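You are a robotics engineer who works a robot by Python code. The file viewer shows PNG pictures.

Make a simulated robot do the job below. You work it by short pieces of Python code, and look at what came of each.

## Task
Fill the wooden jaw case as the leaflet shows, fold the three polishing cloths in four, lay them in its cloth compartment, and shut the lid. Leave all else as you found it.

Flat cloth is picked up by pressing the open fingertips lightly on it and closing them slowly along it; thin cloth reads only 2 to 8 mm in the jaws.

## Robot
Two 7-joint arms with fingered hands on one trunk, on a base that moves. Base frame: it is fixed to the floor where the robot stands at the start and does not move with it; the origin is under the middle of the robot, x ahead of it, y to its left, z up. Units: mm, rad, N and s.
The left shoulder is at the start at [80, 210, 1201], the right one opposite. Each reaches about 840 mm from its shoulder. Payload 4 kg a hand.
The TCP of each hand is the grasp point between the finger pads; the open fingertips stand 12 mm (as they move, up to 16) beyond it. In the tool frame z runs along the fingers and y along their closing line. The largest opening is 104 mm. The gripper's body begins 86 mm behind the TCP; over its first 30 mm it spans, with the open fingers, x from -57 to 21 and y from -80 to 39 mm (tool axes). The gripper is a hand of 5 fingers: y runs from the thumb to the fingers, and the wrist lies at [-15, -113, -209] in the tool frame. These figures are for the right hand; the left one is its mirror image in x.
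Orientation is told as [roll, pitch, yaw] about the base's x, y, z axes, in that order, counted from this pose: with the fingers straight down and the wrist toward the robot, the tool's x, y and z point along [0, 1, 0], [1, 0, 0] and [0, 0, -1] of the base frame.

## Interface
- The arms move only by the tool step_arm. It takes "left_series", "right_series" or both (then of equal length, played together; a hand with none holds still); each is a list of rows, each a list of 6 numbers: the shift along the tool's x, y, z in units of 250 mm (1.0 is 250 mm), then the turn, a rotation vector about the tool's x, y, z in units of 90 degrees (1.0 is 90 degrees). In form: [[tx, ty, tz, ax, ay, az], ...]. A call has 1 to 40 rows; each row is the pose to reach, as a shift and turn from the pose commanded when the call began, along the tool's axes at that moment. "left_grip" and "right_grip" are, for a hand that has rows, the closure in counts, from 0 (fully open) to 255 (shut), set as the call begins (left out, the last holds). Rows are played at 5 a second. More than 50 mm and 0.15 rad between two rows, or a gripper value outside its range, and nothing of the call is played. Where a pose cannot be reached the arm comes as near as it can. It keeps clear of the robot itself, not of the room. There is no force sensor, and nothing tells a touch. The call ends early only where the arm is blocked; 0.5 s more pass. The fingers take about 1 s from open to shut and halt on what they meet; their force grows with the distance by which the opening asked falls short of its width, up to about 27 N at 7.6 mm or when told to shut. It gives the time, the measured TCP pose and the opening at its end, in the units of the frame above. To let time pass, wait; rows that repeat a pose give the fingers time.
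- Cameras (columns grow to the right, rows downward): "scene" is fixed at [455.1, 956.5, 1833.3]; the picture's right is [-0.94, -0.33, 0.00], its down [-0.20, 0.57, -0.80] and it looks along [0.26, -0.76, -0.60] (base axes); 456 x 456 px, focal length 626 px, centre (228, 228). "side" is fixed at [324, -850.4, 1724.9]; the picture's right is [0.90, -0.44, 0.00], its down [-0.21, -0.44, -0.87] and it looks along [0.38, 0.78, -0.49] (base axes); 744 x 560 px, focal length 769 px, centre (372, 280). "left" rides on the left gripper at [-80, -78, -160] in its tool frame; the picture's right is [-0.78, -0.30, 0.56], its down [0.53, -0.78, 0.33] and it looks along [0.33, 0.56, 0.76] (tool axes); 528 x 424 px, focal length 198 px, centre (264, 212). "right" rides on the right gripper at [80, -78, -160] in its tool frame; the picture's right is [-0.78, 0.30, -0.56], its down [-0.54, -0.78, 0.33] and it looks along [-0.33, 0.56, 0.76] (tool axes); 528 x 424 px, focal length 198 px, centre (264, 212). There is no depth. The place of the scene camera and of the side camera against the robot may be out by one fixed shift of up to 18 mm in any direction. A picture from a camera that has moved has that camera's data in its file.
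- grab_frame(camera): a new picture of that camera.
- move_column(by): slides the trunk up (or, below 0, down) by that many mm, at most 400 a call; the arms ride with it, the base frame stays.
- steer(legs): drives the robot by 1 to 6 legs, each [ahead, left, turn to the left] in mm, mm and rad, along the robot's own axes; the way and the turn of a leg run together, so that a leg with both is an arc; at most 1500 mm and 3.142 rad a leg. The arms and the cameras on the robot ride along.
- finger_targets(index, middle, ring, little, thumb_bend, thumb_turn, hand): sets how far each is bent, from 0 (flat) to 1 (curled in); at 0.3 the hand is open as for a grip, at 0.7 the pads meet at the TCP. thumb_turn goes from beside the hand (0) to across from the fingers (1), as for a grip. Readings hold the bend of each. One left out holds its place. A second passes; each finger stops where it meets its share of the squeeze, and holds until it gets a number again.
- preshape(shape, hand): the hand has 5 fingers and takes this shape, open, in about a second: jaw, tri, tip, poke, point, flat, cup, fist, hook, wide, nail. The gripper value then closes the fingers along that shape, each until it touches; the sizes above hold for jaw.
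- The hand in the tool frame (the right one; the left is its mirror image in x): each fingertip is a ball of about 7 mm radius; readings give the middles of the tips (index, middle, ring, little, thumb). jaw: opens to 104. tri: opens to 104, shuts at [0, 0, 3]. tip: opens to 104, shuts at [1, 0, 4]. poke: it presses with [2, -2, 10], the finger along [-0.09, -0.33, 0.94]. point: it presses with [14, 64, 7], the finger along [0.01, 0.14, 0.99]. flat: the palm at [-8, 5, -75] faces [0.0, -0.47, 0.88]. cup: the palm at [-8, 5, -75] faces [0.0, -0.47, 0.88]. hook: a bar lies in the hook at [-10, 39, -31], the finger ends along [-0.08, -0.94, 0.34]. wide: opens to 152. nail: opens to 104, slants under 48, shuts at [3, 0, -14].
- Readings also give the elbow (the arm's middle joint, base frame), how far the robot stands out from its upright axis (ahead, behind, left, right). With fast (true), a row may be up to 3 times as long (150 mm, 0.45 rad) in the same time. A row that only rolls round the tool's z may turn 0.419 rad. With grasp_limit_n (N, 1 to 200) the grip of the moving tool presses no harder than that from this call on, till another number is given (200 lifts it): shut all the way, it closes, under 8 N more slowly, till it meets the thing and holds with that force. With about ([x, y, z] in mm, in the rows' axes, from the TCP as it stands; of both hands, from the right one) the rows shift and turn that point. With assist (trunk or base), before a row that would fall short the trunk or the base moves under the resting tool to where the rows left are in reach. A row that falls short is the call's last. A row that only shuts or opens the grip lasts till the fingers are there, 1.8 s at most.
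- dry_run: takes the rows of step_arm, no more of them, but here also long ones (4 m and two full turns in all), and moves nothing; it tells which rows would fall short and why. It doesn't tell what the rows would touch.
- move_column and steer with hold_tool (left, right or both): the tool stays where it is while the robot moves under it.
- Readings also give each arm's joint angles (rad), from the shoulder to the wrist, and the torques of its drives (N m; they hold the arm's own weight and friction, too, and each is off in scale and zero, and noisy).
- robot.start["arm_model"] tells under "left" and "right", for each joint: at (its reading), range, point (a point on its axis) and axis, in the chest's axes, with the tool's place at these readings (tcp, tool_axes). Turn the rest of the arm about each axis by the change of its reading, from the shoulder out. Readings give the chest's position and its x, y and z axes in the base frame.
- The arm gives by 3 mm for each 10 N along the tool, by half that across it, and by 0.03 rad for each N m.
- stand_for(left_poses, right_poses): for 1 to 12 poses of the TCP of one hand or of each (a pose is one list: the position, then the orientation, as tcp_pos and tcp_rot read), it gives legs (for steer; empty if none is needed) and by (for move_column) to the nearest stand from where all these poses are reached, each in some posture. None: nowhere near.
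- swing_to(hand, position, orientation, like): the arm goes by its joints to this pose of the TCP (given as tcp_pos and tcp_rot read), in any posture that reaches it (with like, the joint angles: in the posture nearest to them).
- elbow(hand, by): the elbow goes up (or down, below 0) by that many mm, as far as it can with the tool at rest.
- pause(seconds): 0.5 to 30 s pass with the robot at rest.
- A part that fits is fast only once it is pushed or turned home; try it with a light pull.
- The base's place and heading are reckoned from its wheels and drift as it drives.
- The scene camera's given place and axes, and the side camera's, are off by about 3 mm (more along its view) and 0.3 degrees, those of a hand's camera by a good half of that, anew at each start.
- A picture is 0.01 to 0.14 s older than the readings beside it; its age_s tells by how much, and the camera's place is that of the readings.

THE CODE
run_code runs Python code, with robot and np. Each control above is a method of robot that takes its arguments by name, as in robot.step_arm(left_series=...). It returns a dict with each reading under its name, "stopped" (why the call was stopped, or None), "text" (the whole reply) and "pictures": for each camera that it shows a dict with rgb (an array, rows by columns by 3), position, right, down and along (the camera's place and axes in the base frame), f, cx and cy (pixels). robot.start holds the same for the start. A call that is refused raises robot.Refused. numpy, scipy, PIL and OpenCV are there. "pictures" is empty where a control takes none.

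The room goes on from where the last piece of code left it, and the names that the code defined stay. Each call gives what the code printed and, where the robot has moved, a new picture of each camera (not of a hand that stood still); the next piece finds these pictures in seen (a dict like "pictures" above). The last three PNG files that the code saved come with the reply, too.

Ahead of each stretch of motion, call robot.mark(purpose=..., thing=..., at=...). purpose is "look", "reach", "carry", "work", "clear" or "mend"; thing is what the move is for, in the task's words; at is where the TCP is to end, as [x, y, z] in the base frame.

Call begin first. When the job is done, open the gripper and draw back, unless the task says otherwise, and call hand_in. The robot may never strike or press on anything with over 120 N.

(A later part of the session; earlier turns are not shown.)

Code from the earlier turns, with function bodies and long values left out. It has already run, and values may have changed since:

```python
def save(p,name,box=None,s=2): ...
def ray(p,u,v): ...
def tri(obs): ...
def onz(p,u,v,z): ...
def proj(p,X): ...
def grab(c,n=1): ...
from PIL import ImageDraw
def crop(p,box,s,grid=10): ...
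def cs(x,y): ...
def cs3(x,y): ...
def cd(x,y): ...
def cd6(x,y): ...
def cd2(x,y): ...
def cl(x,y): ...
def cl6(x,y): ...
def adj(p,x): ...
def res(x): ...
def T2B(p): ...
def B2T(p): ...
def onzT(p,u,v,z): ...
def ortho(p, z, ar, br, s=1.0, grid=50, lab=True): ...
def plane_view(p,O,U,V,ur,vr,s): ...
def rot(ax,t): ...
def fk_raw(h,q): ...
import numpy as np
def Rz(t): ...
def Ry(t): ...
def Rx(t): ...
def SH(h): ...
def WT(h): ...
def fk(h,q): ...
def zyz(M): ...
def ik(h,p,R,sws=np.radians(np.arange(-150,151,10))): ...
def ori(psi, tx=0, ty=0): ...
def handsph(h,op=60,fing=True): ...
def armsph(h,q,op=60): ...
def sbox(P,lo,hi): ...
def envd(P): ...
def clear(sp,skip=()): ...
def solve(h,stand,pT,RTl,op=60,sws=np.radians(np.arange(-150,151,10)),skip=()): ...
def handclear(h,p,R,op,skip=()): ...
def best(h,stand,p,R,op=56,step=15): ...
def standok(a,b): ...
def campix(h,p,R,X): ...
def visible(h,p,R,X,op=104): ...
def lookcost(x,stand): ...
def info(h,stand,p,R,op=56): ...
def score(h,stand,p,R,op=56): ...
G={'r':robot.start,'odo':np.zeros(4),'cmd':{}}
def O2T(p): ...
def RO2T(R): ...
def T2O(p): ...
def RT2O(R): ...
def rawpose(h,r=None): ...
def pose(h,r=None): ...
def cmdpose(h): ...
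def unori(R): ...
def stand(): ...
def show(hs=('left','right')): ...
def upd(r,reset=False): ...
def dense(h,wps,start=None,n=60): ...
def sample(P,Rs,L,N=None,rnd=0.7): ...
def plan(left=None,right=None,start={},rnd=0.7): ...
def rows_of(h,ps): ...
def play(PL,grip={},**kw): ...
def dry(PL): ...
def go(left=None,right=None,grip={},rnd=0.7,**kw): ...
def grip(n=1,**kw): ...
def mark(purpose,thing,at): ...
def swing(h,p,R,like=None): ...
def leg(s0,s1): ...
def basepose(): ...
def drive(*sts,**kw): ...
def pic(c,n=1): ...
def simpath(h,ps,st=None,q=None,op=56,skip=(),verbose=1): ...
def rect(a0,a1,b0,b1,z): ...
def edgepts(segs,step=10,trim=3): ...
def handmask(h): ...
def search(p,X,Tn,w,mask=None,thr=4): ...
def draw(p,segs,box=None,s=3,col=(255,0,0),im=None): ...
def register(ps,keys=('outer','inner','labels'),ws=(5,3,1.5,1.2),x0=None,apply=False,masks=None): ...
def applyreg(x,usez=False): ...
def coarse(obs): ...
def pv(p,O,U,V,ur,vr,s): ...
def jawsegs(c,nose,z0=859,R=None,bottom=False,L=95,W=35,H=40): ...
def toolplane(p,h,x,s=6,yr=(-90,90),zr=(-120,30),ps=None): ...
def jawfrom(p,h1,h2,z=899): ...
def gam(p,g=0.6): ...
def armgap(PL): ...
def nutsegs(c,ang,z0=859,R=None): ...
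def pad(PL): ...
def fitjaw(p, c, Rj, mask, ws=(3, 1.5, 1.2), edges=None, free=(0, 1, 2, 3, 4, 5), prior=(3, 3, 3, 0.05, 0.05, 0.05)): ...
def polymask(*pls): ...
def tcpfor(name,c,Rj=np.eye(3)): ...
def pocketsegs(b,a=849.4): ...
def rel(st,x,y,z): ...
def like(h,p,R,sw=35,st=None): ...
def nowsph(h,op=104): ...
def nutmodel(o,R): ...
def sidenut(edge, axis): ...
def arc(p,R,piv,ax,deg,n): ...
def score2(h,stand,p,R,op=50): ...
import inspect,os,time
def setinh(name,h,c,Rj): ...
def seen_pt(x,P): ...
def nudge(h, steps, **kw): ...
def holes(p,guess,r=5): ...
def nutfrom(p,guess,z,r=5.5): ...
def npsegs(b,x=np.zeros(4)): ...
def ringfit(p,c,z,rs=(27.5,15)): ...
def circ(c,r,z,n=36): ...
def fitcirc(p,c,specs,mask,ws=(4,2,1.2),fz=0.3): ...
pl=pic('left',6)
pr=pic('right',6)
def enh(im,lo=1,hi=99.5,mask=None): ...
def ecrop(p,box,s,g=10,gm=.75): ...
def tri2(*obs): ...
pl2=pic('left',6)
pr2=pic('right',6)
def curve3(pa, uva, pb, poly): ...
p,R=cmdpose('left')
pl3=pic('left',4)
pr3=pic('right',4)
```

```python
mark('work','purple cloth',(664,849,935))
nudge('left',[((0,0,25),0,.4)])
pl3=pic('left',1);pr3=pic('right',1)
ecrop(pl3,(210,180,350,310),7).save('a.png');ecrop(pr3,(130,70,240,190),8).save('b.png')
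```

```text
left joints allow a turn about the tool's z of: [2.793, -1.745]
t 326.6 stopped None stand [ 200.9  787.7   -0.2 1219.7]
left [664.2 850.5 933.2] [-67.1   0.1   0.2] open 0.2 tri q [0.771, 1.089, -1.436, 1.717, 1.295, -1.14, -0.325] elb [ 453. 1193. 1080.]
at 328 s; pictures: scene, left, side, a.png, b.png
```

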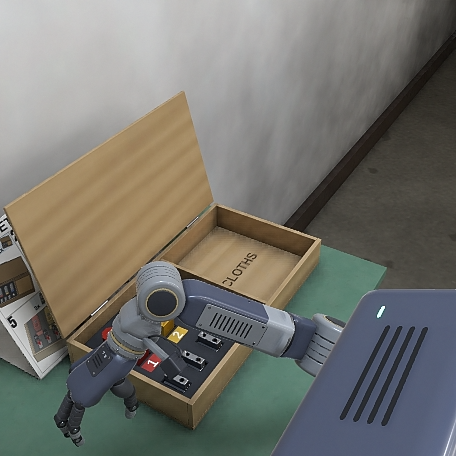

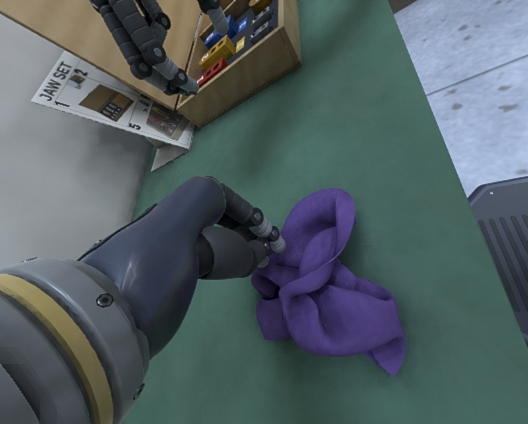

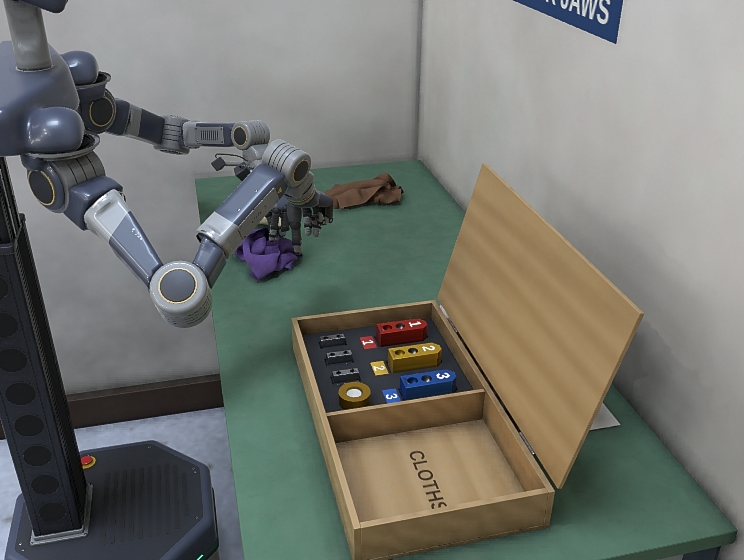

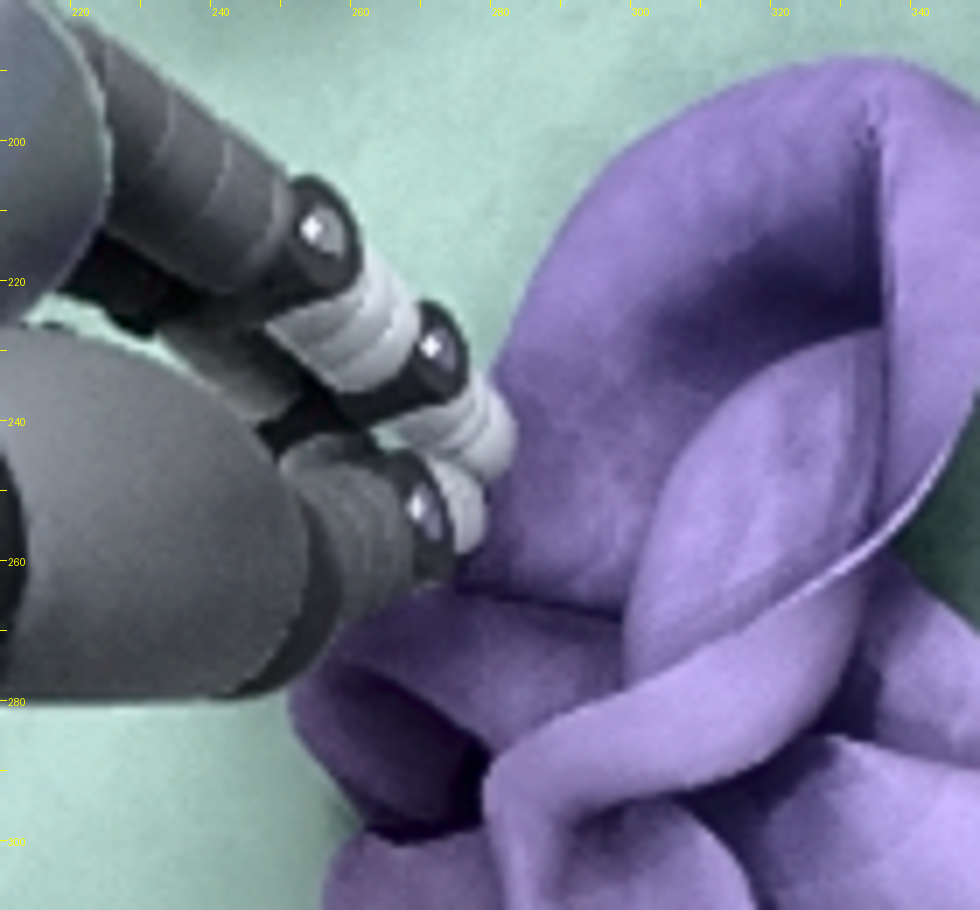

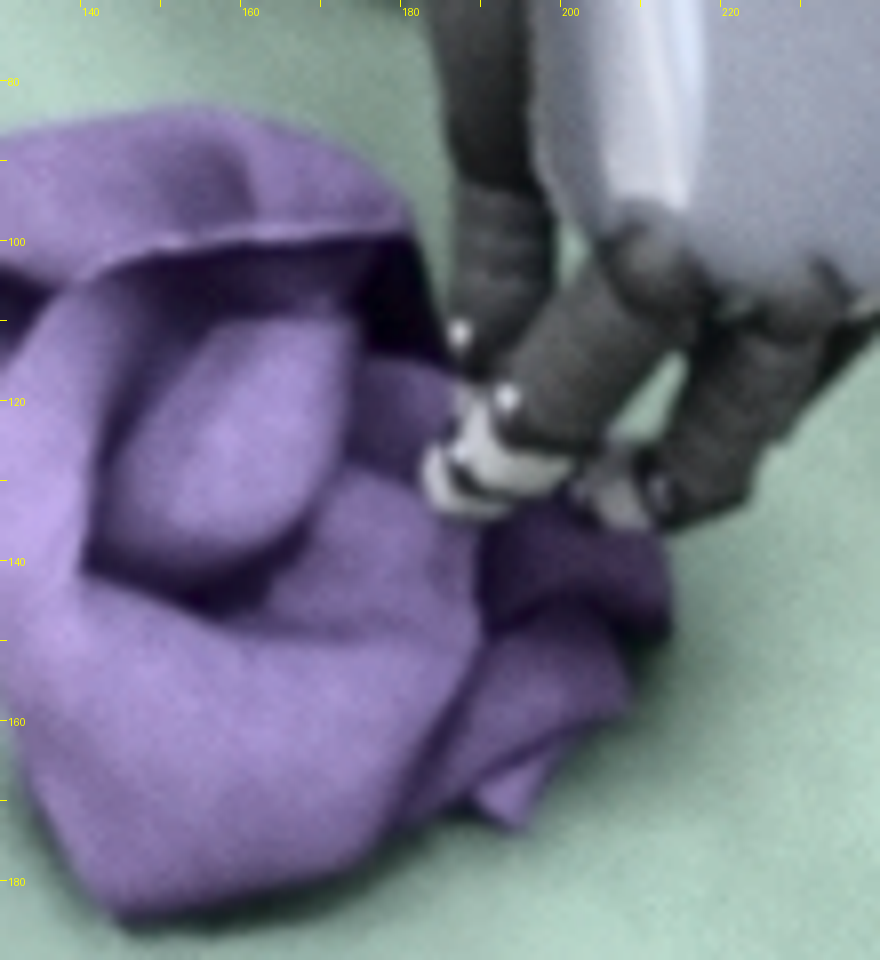

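```python
print(onzT(pl3,263,340,861),onzT(pl3,255,305,875))
mark('mend','purple cloth',(696,926,872))
go(left=[((672,870,962),ori(-62),.7),((697,927,950),ori(-50),.7),((697,927,915),ori(-50),.6)],grip={'left':180})
pl3=pic('left',3)
ecrop(pl3,(210,180,350,310),7).save('a.png')
```

```text
[715.7 941.9 861. ] [719.6 903.4 875. ]
left joints allow a turn about the tool's z of: [2.793, -1.745]
t 330.1 stopped None stand [ 200.9  787.9   -0.2 1220. ]
left [698.3 927.4 914.4] [-49.8  -0.1  -0.1] open 29.2 tri q [0.953, 1.038, -1.45, 1.688, 1.194, -1.1, -0.232] elb [ 414. 1218. 1067.]
at 330 s; pictures: scene, left, side, a.png
```

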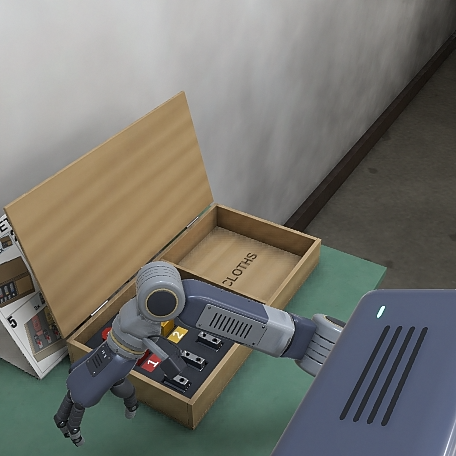

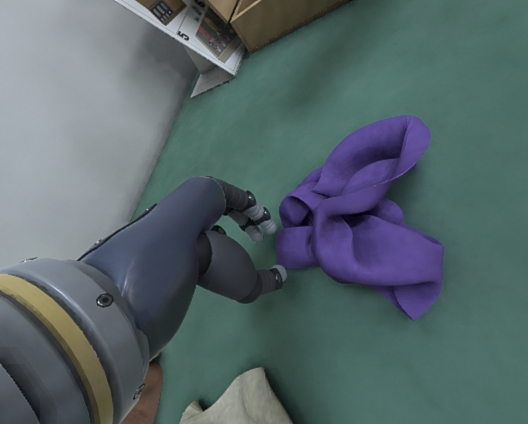

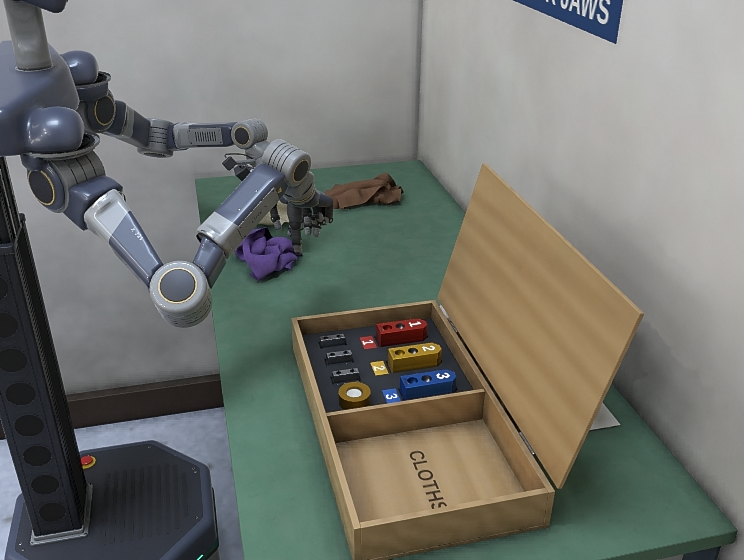

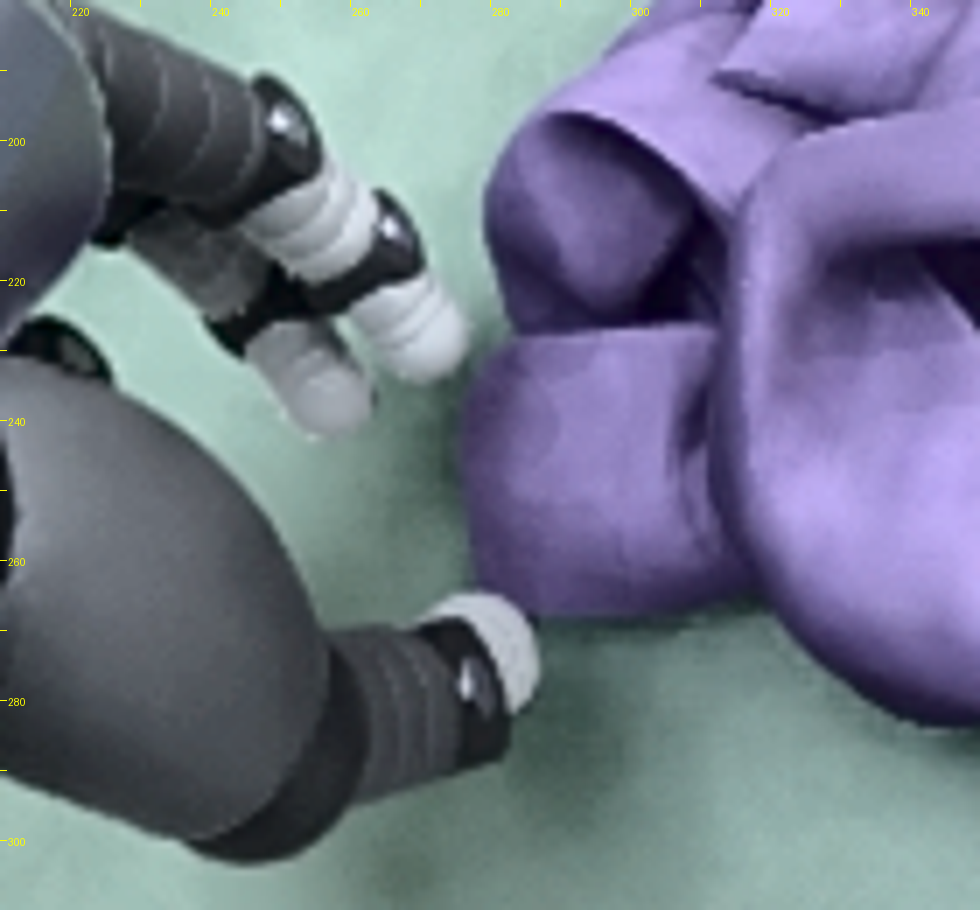

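```python
G['cmd']={}
go(left=[((700,925,890),ori(-58),.4),((700,925,872),ori(-58),.25)],grip={'left':168})
print(G['r']['left_fingertips'])
pl3=pic('left',1);ecrop(pl3,(210,180,350,310),7).save('a.png')
grip(left=255,n=4,grasp_limit_n=6);print(G['r']['left_fingertips'])
pl3=pic('left',1);ecrop(pl3,(210,180,350,310),7).save('b.png')
```

```text
left joints allow a turn about the tool's z of: [2.618, -2.094]
t 331.6 stopped None stand [ 200.4  787.8   -0.2 1219.9]
left [699.8 923.  872.5] [-58.   -0.2  -0.1] open 33.7 tri q [0.937, 0.988, -1.499, 1.569, 1.274, -1.038, -0.485] elb [ 409. 1210. 1053.]
[[-9.2, 23.9, 3.4], [9.4, 25.1, 3.5], [25.0, -7.2, -56.3], [36.4, -7.5, -61.8], [0.4, -25.7, 3.0]]
left joints allow a turn about the tool's z of: [2.618, -2.094]
t 332.9 stopped None stand [ 200.5  787.6   -0.2 1219.8]
left [699.7 922.5 872.7] [-58.   -0.3  -0.2] open 0.0 tri q [0.937, 0.988, -1.499, 1.569, 1.274, -1.038, -0.483] elb [ 409. 1210. 1053.]
[[-9.4, 8.5, 4.3], [8.6, 7.5, 3.5], [25.0, -7.2, -56.3], [36.4, -7.5, -61.8], [-0.3, -8.0, 3.5]]
at 334 s; pictures: scene, left, side, a.png, b.png
```

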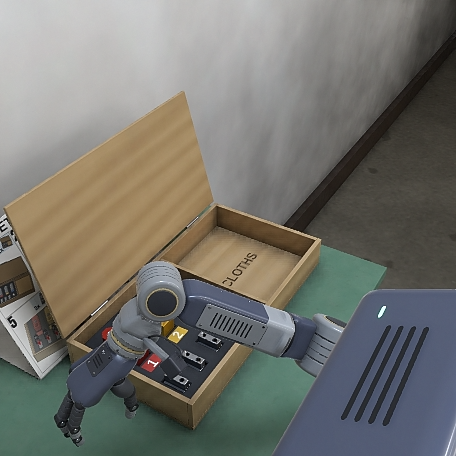

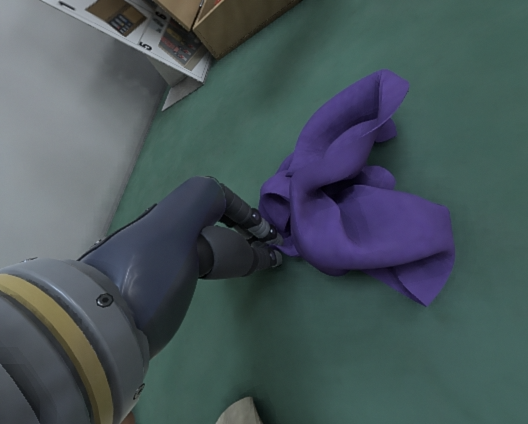

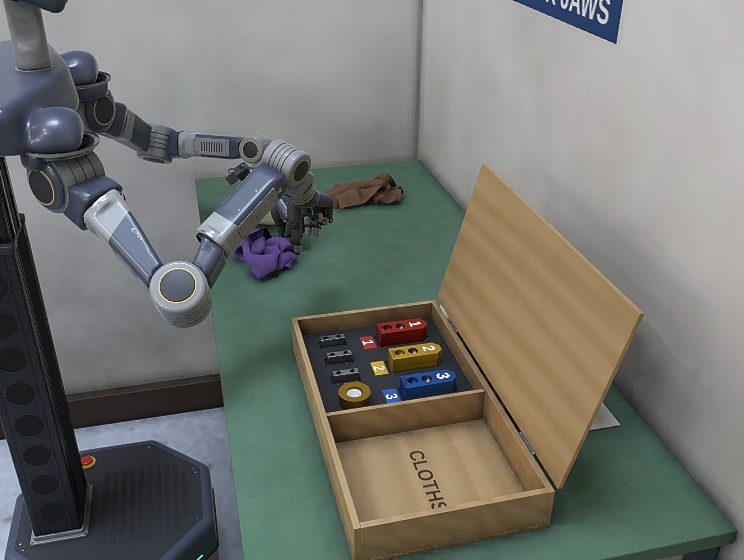

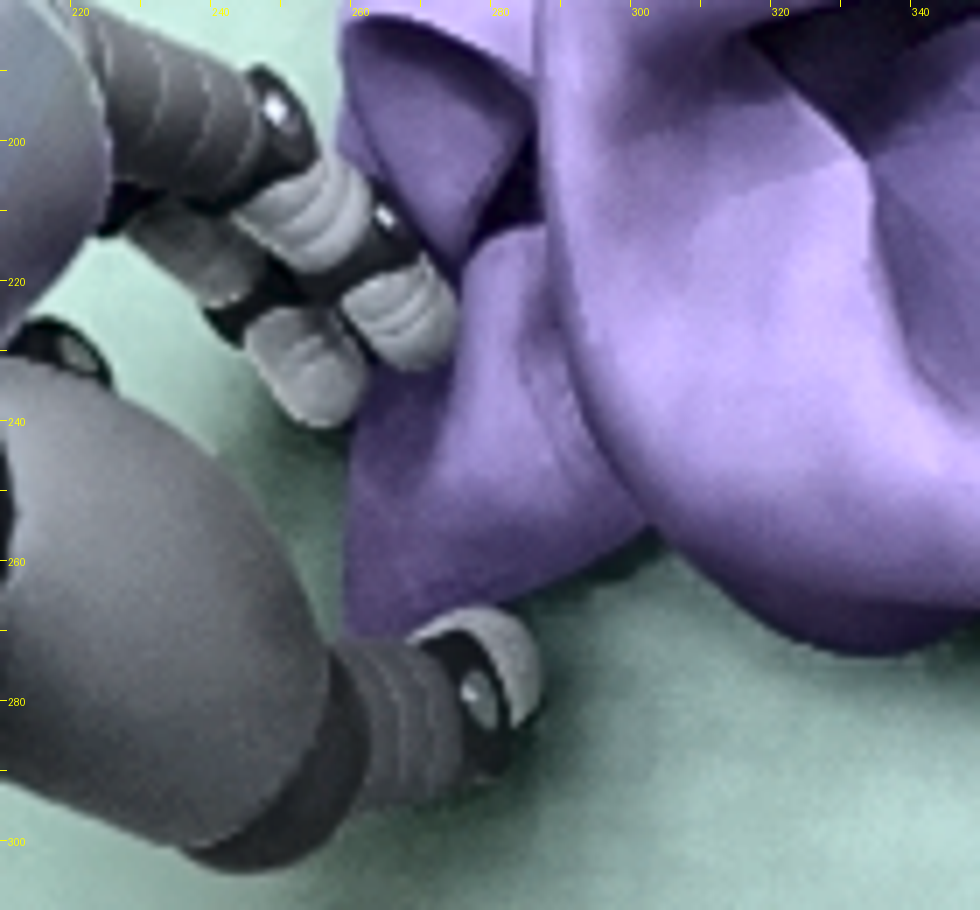

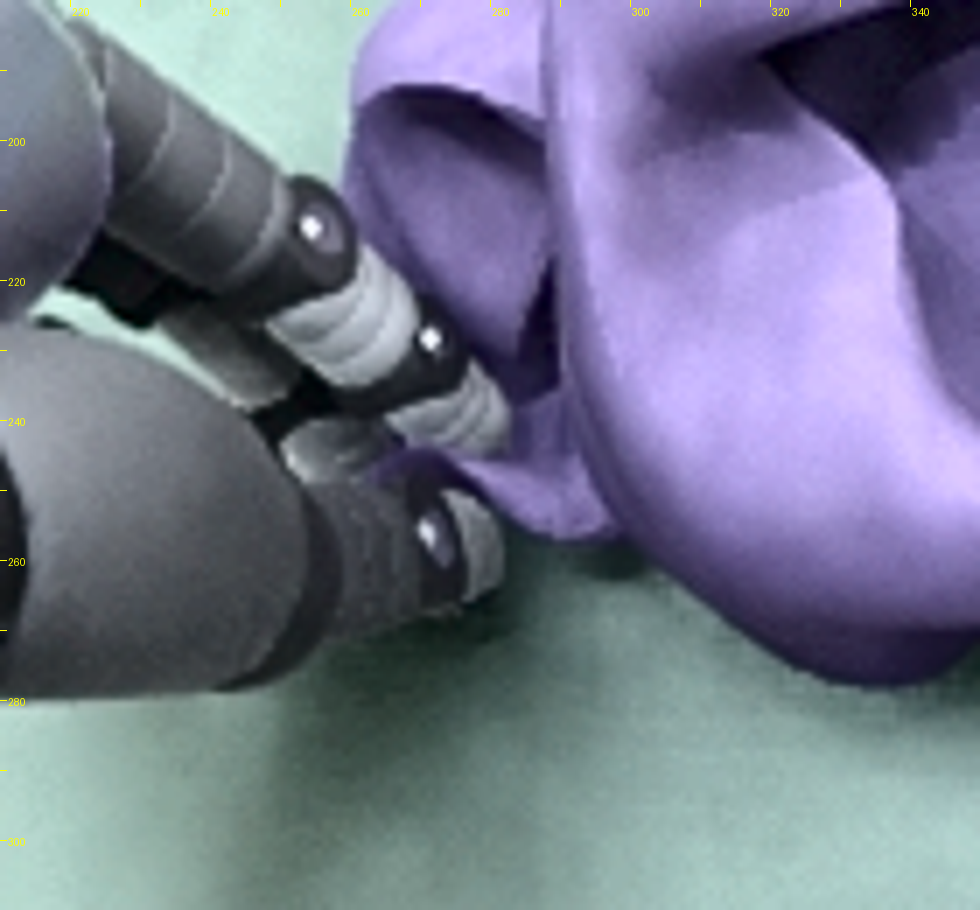

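```python
mark('work','purple cloth',(735,930,930))
grip(left=255,n=2,grasp_limit_n=200);print(G['r']['left_fingertips'])
nudge('left',[((5,2,12),0,.3),((35,10,55),0,.5)]);print(G['r']['left_fingertips'])
pl3=pic('left',1);ecrop(pl3,(200,100,460,340),4).save('a.png')
pr3=pic('right',1);ecrop(pr3,(100,40,260,200),6).save('b.png')
```

```text
left joints allow a turn about the tool's z of: [2.618, -2.094]
t 334.7 stopped None stand [ 200.4  787.7   -0.2 1219.8]
left [699.2 924.1 873. ] [-58.   -0.2   0. ] open 0.0 tri q [0.937, 0.99, -1.499, 1.571, 1.272, -1.038, -0.483] elb [ 413. 1211. 1056.]
[[-9.1, 3.9, 4.0], [9.5, 3.9, 6.2], [24.9, -6.1, -63.9], [37.5, -5.8, -70.1], [0.0, -6.6, 4.9]]
left joints allow a turn about the tool's z of: [2.443, -3.316]
t 336.2 stopped None stand [ 200.9  787.9   -0.2 1219.8]
left [733.8 932.1 927.6] [-57.9   0.   -0.2] open 0.0 tri q [0.843, 1.127, -1.377, 1.485, 1.398, -1.126, -0.49] elb [ 442. 1213. 1088.]
[[-9.9, 3.4, 3.8], [8.9, 4.4, 4.2], [25.8, -4.6, -64.8], [37.3, -4.6, -69.9], [0.0, -6.6, 4.9]]
at 338 s; pictures: scene, left, side, a.png, b.png
```

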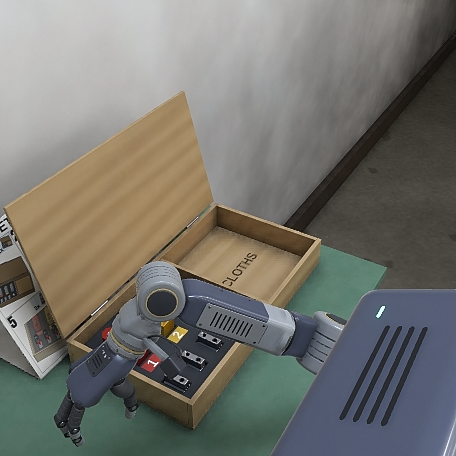

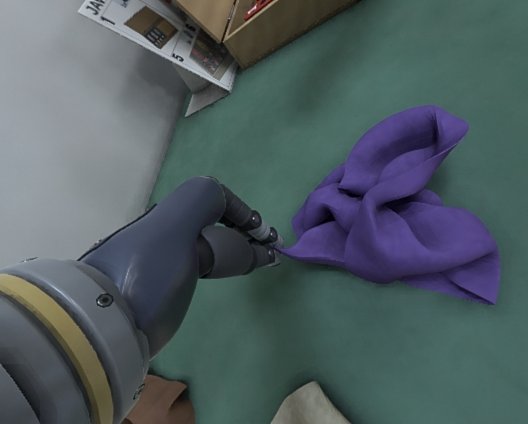

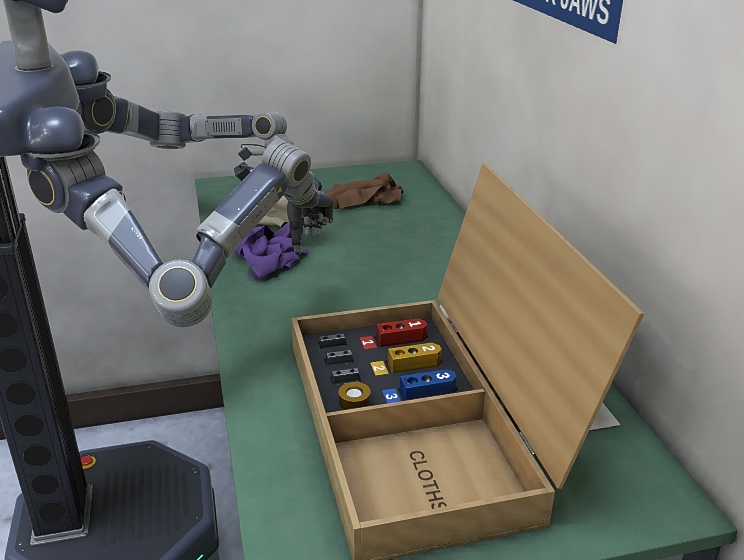

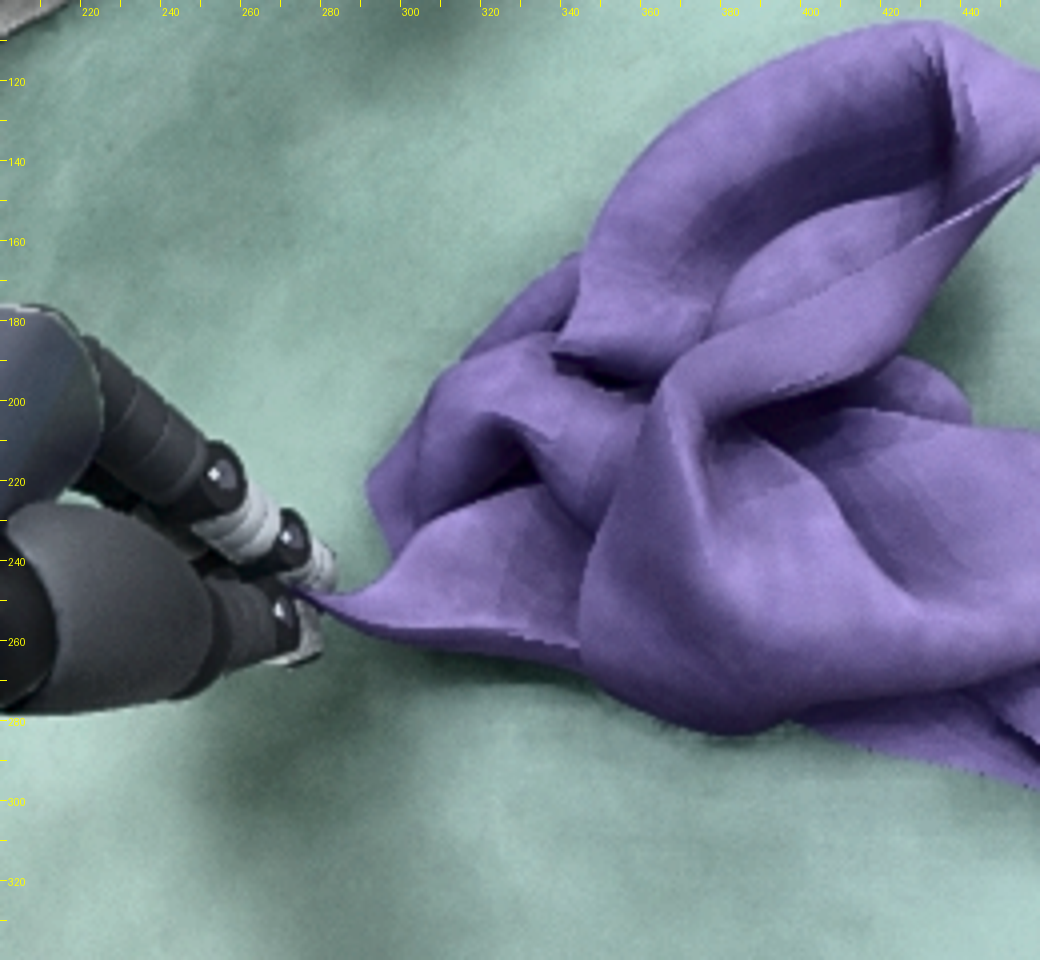

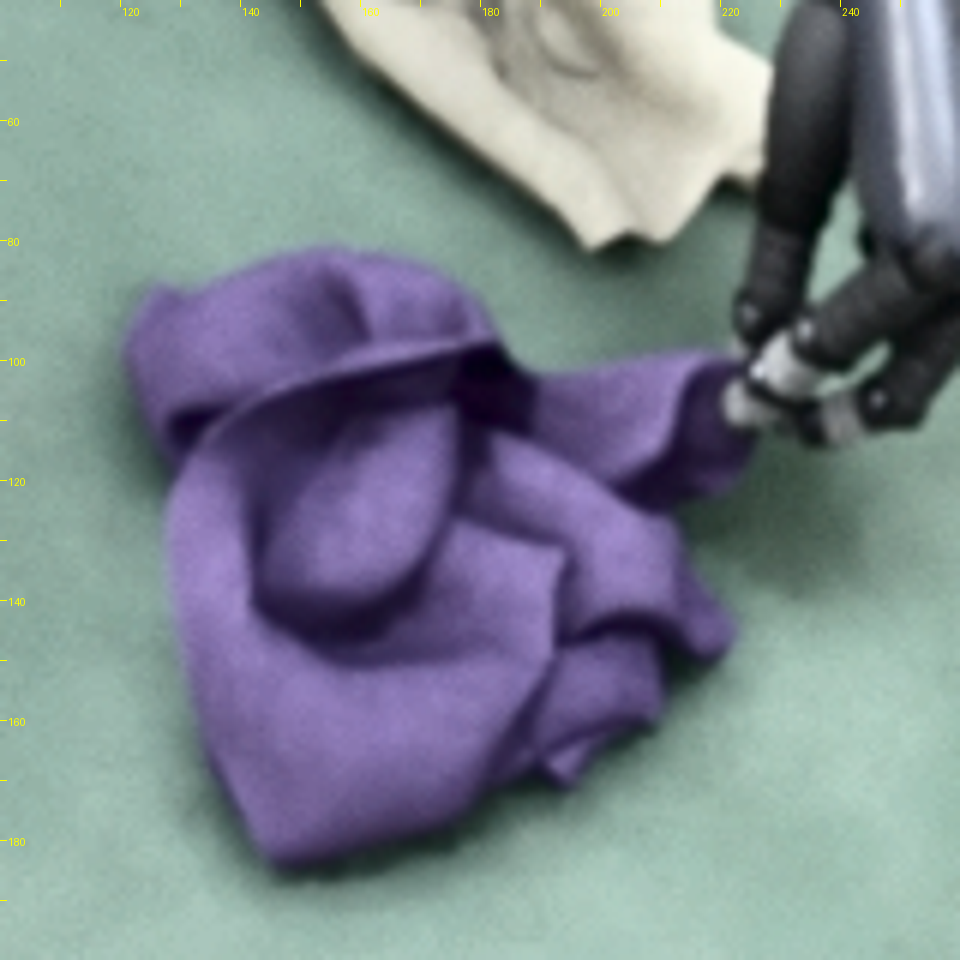

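```python
PL=plan(left=[((740,910,1050),ori(-55,-10),.8),((730,860,1200),ori(-50,-25),.8),((730,840,1330),ori(-45,-35),.8)],right=[((690,630,1030),ori(60,-15)),((670,630,1040),ori(58,-35)),((660,630,1050),ori(55,-50))])
simpath('left',PL['left'],op=5);simpath('right',PL['right'],op=60);print(armgap(PL))
mark('work','purple cloth',(730,840,1330))
play(PL);show()
pl3=pic('left',1);pr3=pic('right',1);pd3=pic('side',1)
ecrop(pr3,(0,0,400,424),2.3,20).save('a.png');ecrop(pd3,(220,30,400,300),4,20).save('b.png')
```

```text
left rows 14 clear (68.5, 'table', 0, 0) margin (0.48, 2, 13) end sw 63 [ 0.74  1.69 -0.82  1.65  1.51 -1.07  0.23]
right rows 14 clear (130.3, 'table', 33, 12) margin (0.55, 6, 0) end sw 15 [ 1.21  0.33 -0.83  1.88  1.63 -1.31 -1.01]
[207, 204, 199, 198, 198, 198, 197, 200, 207, 222, 240, 261, 282, 288]
left joints allow a turn about the tool's z of: [1.745, -0.349] | right joints allow a turn about the tool's z of: [2.967, -2.793]
t 342.1 stopped None stand [ 200.5  787.9   -0.2 1219.7]
left [ 728.9  840.3 1327.8] [-45.1 -34.8   0. ] open 0.0 tri q [0.721, 1.663, -0.801, 1.658, 1.489, -1.094, 0.222] elb [ 495. 1206. 1232.]
right [ 660.5  629.  1050.1] [ 55.1 -50.    0.3] open 68.7 tri q [1.265, 0.368, -0.904, 1.873, 1.665, -1.272, -1.011] elb [289. 482. 936.]
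at 344 s; pictures: scene, right, left, side, a.png, b.png
```

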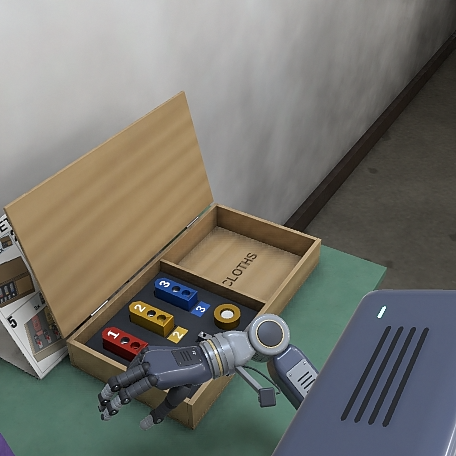

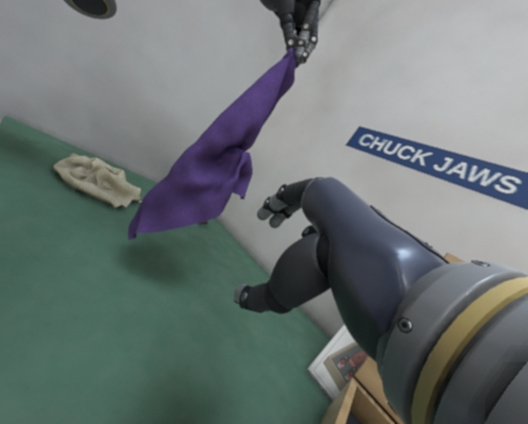

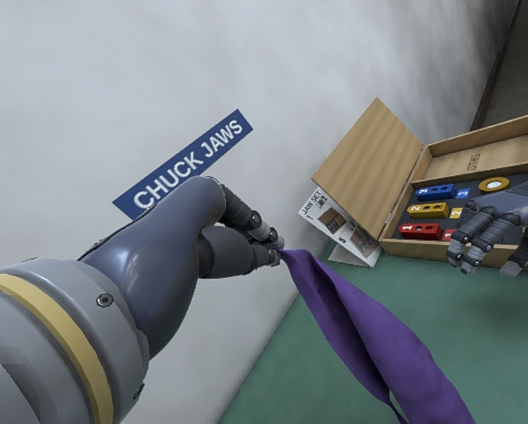

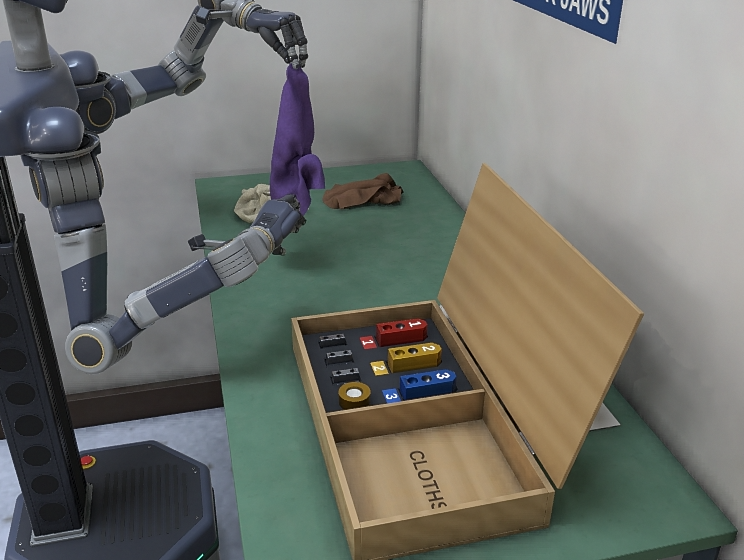

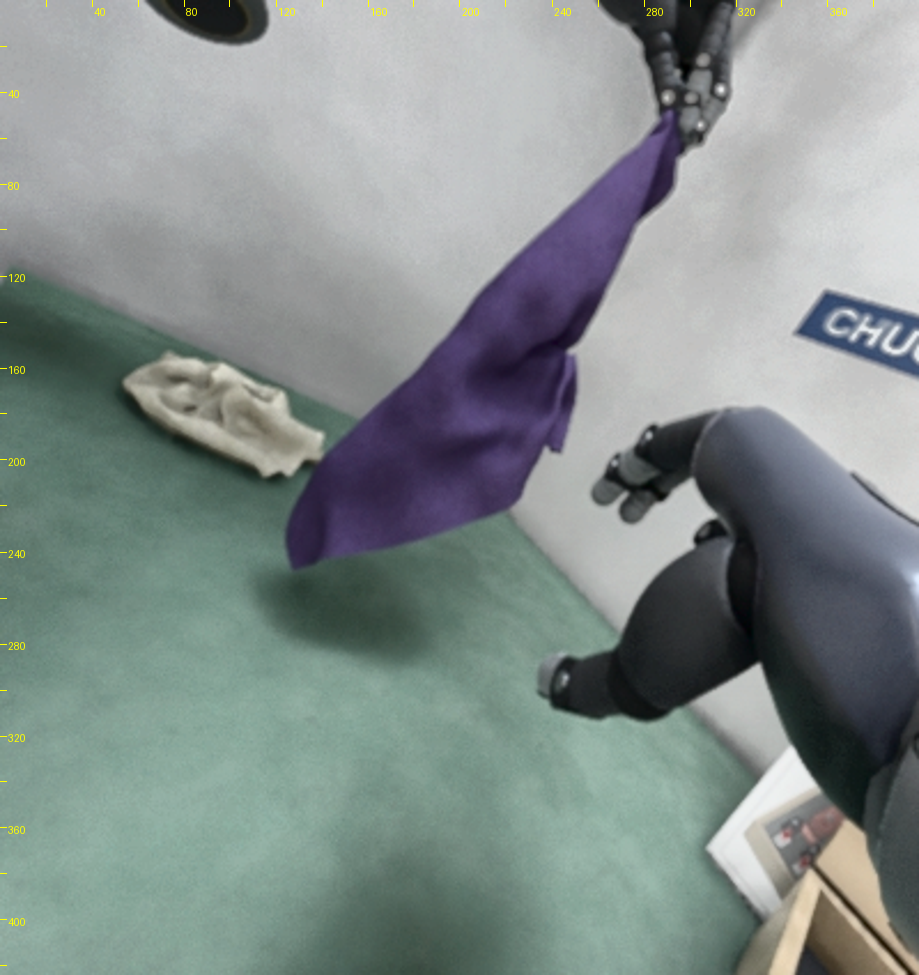

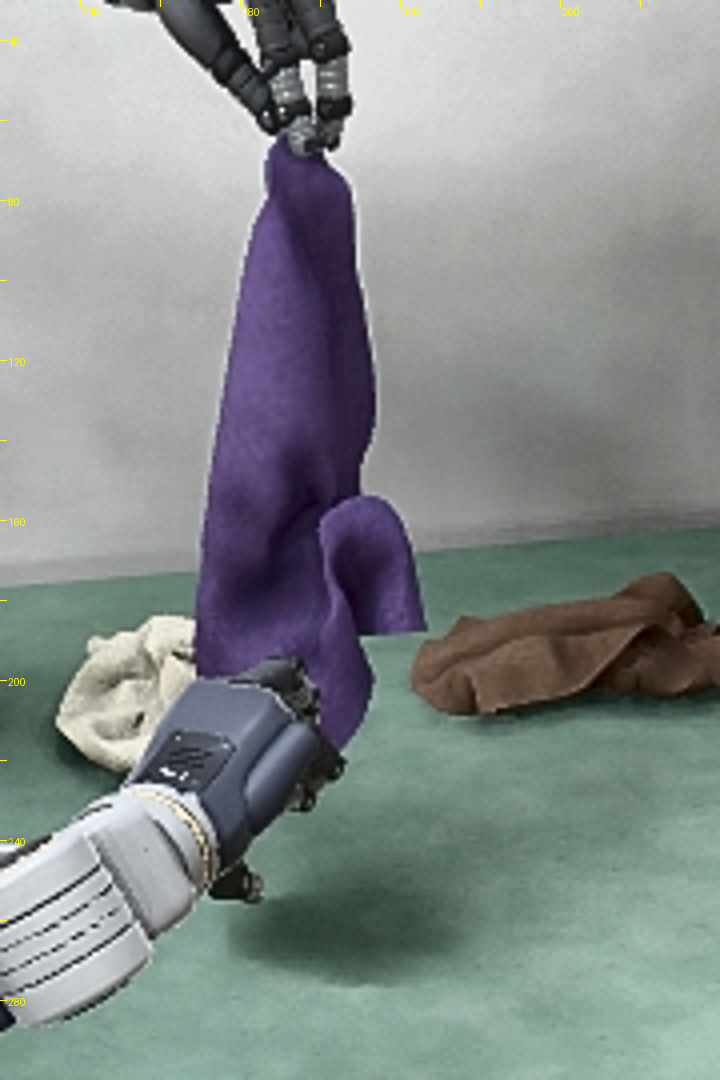

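```python
time.sleep(2)
pl3=pic('left',1);pr3=pic('right',3);pd3=pic('side',3)
ecrop(pr3,(190,120,280,240),9,10).save('a.png');ecrop(pd3,(270,130,350,230),10,10).save('b.png');ecrop(pl3,(260,230,528,424),4,20).save('c.png')
```

```text
at 350 s; pictures: a.png, b.png, c.png
```

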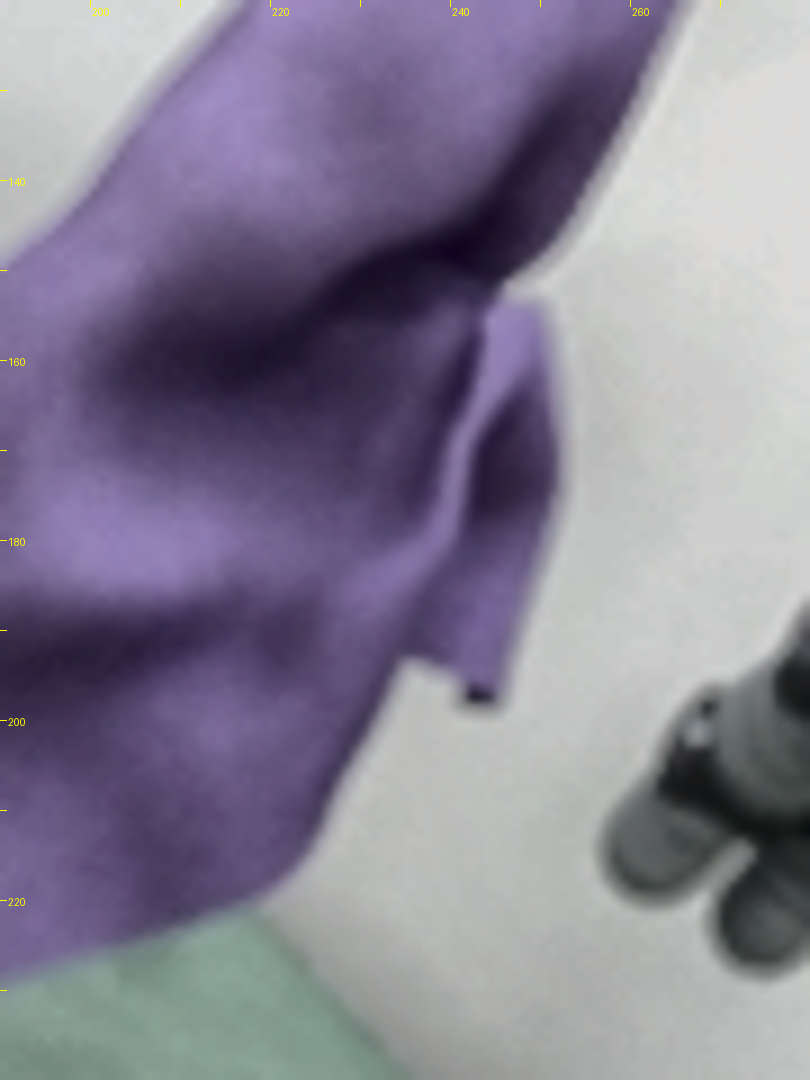

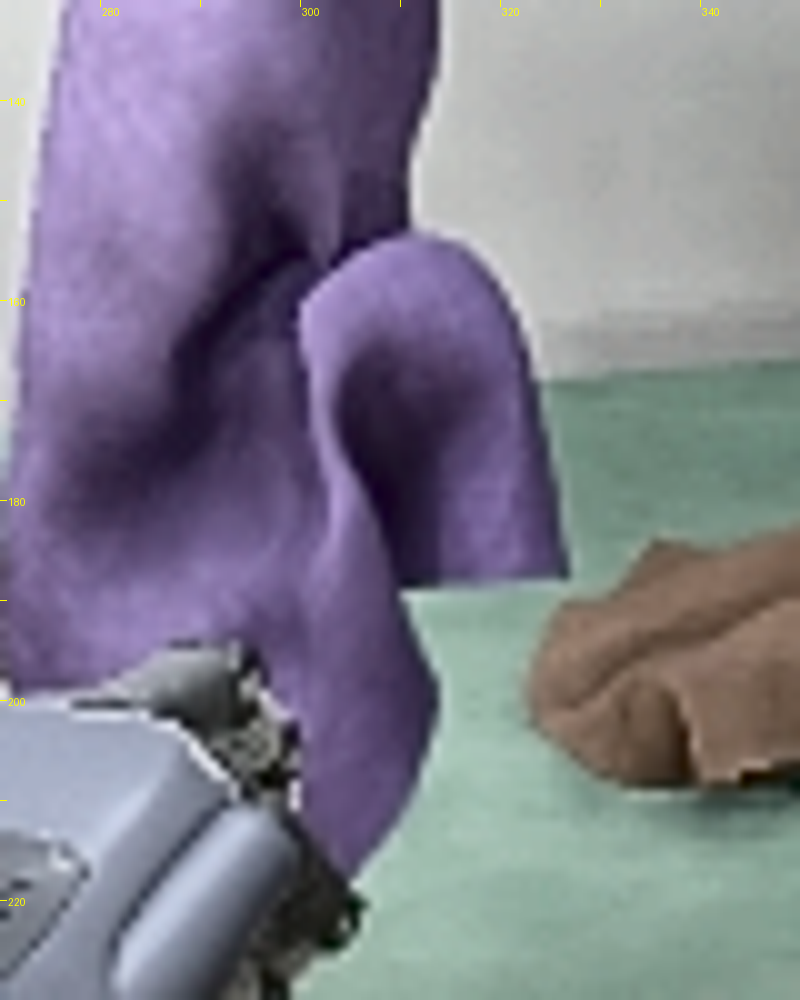

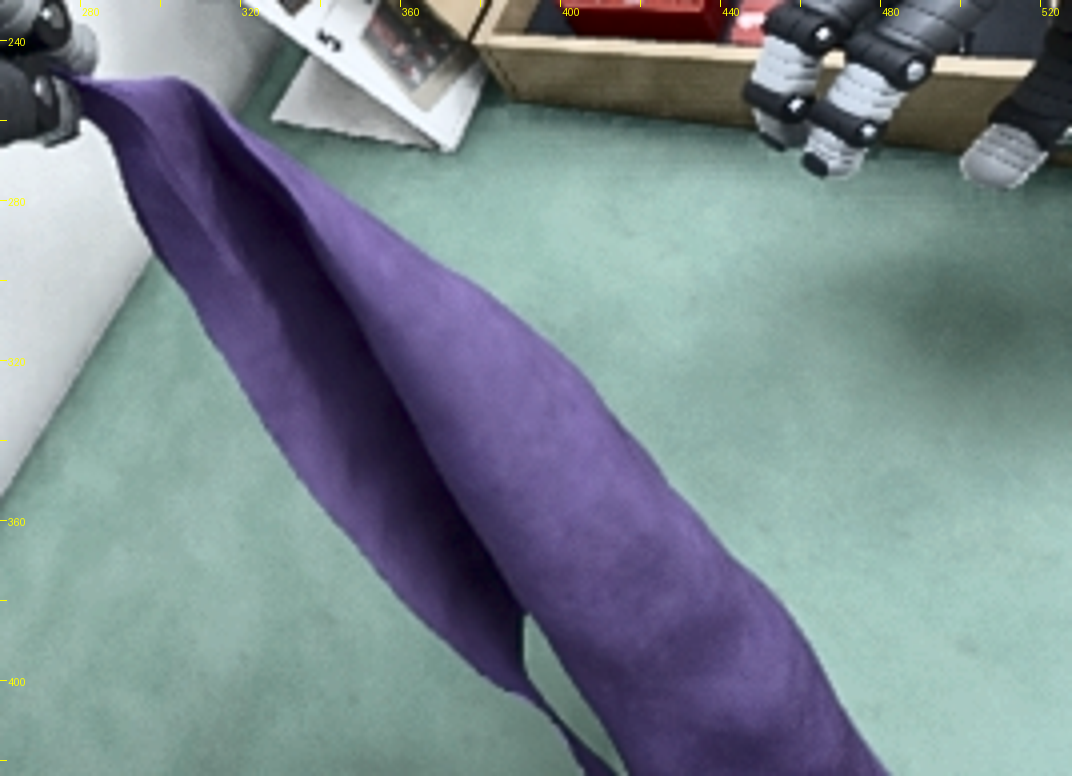

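```python
def tipsT(h):
    p,R=pose(h);return p+np.array(G['r'][h+'_fingertips'])@R.T
print(tipsT('left').round(1)[[0,1,4]]);print('side px',proj(pd3,T2B(tipsT('left')))[[0,1,4]].round(1),'right px',proj(pr3,T2B(tipsT('left')))[[0,1,4]].round(1))
print('side px of right tips',proj(pd3,T2B(tipsT('right')))[[0,1,4]].round(1))
Q=tri2((pd3,326.8,187.5),(pr3,245.5,198.5));tri2((pd3,326.8,187.5),(pr3,241,198.5))
tri2((pd3,314,201),(pr3,222,218));tri2((pd3,312,153.5),(pr3,249,153));tri2((pd3,300,162),(pr3,243.5,157))
curve3(pr3,[(248,188),(251.5,176),(252,166)],pd3,[(326.8,187.5),(325,177),(323,166),(319,157),(312,153.5)])
curve3(pr3,[(240,195),(235,193)],pd3,[(326.8,187.5),(318,188.3),(310,189)])
print([onzT(pr3,128,248,z) for z in (880,900,920,940)])
def dots(im,p,box,s,P,col=(255,0,0),r=3):
    d=ImageDraw.Draw(im)
    for u,v in (proj(p,T2B(np.atleast_2d(P)))-box[:2])*s:d.ellipse([u-r,v-r,u+r,v+r],outline=col)
    return im
bx=(270,30,330,90);dots(ecrop(pd3,bx,12),pd3,bx,12,tipsT('left')[[0,1,4]],r=8).save('a.png')
bx=(260,190,320,265);dots(ecrop(pd3,bx,12),pd3,bx,12,tipsT('right')[[0,1,4]],r=8).save('b.png')
```

```text
[[ 724.8  831.  1324.8]
 [ 738.7  842.5 1326.3]
 [ 727.1  843.7 1320. ]]
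side px [[294.7  66.2]
 [300.4  63.8]
 [294.9  67. ]] right px [[297.1  54.9]
 [295.7  61.1]
 [290.7  58.1]]
side px of right tips [[287.4 211.2]
 [294.9 212.7]
 [280.8 251.3]]
[ 776.4  784.  1069.8] miss [0.3, 0.3]
[ 778.7  796.  1064.4] miss [0.1, 0.1]
[ 749.5  784.9 1028.4] miss [10.8, 10.8]
[ 750.3  816.1 1140.6] miss [2.4, 2.4]
[ 722.3  793.7 1128.4] miss [1.5, 1.5]
(248, 188) [ 764.6  783.3 1089. ] 4.1
(251.5, 176) [ 769.3  798.2 1111. ] 1.5
(252, 166) [ 765.7  808.5 1127. ] 0.8
(240, 195) [ 756.9  782.3 1070.5] 0.1
(235, 193) [ 748.5  787.  1068.5] 0.1
[array([679.7, 856.9, 880. ]), array([662.9, 826.6, 900. ]), array([646. , 796.3, 920. ]), array([629.1, 766.1, 940. ])]
at 350 s; pictures: a.png, b.png
```

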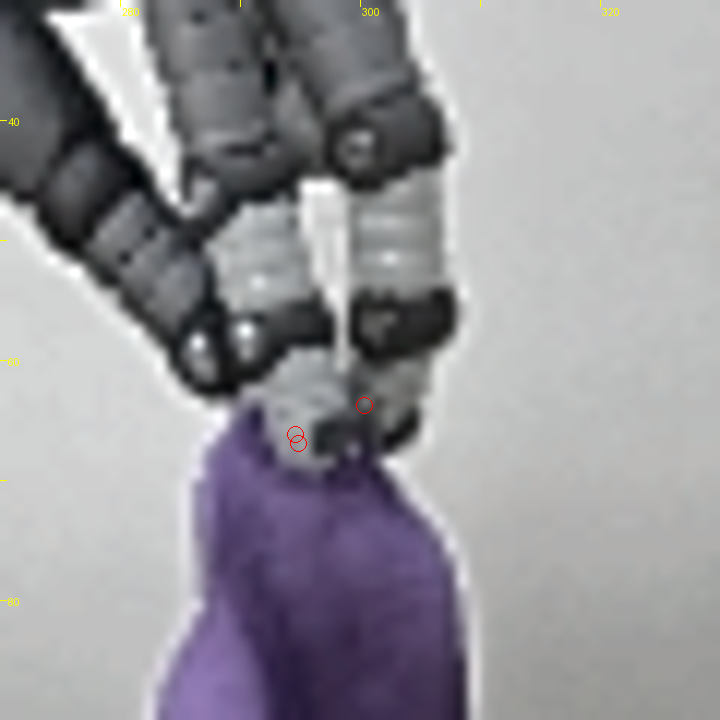

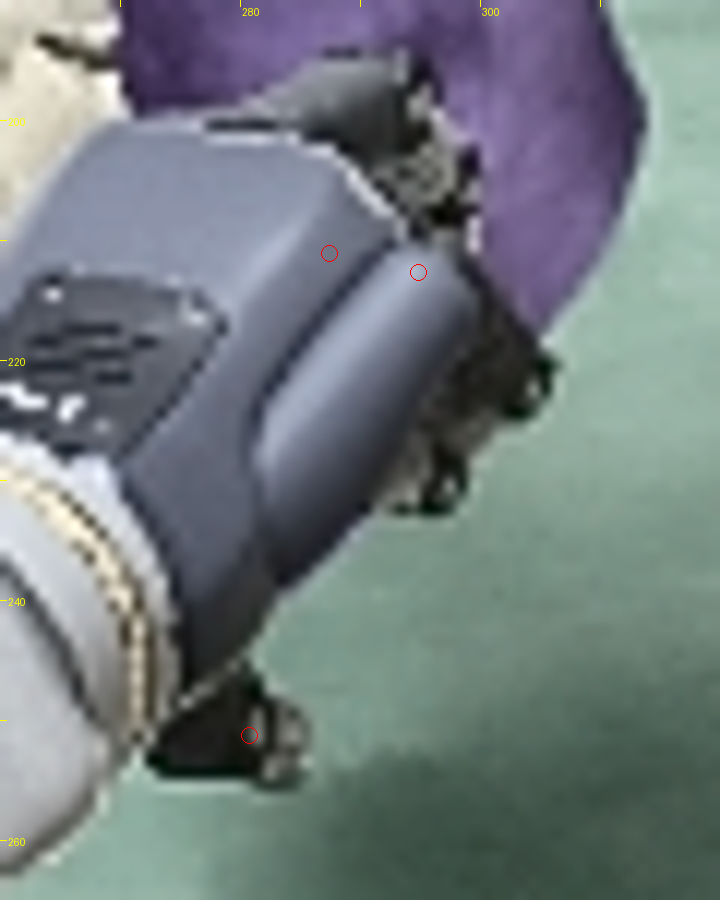

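```python
st=stand()
for psi in(-90,-105,-120,-135,-150):
    print(psi,[(tx,round(score2('left',st,(700,860,1330),ori(psi,tx)))) for tx in(-20,-35,-50)])
for psi in(-15,0,20,45,60):
    print(psi,[(ty,round(score2('right',st,(700,790,1072),ori(psi,0,ty)))) for ty in(30,45,60,75,90)])
```

```text
-90 [(-20, 45), (-35, 75), (-50, 88)]
-105 [(-20, 14), (-35, 36), (-50, 47)]
-120 [(-20, -99), (-35, -99), (-50, 4)]
-135 [(-20, -99), (-35, -99), (-50, -99)]
-150 [(-20, -99), (-35, -99), (-50, -99)]
-15 [(30, 55), (45, 81), (60, 76), (75, 80), (90, 94)]
0 [(30, 83), (45, 97), (60, 98), (75, 105), (90, 118)]
20 [(30, 102), (45, 132), (60, 140), (75, 144), (90, 132)]
45 [(30, 93), (45, 99), (60, 100), (75, 98), (90, 80)]
60 [(30, 75), (45, 69), (60, 60), (75, 49), (90, 39)]
at 350 s; pictures: none, as the robot has not moved
```

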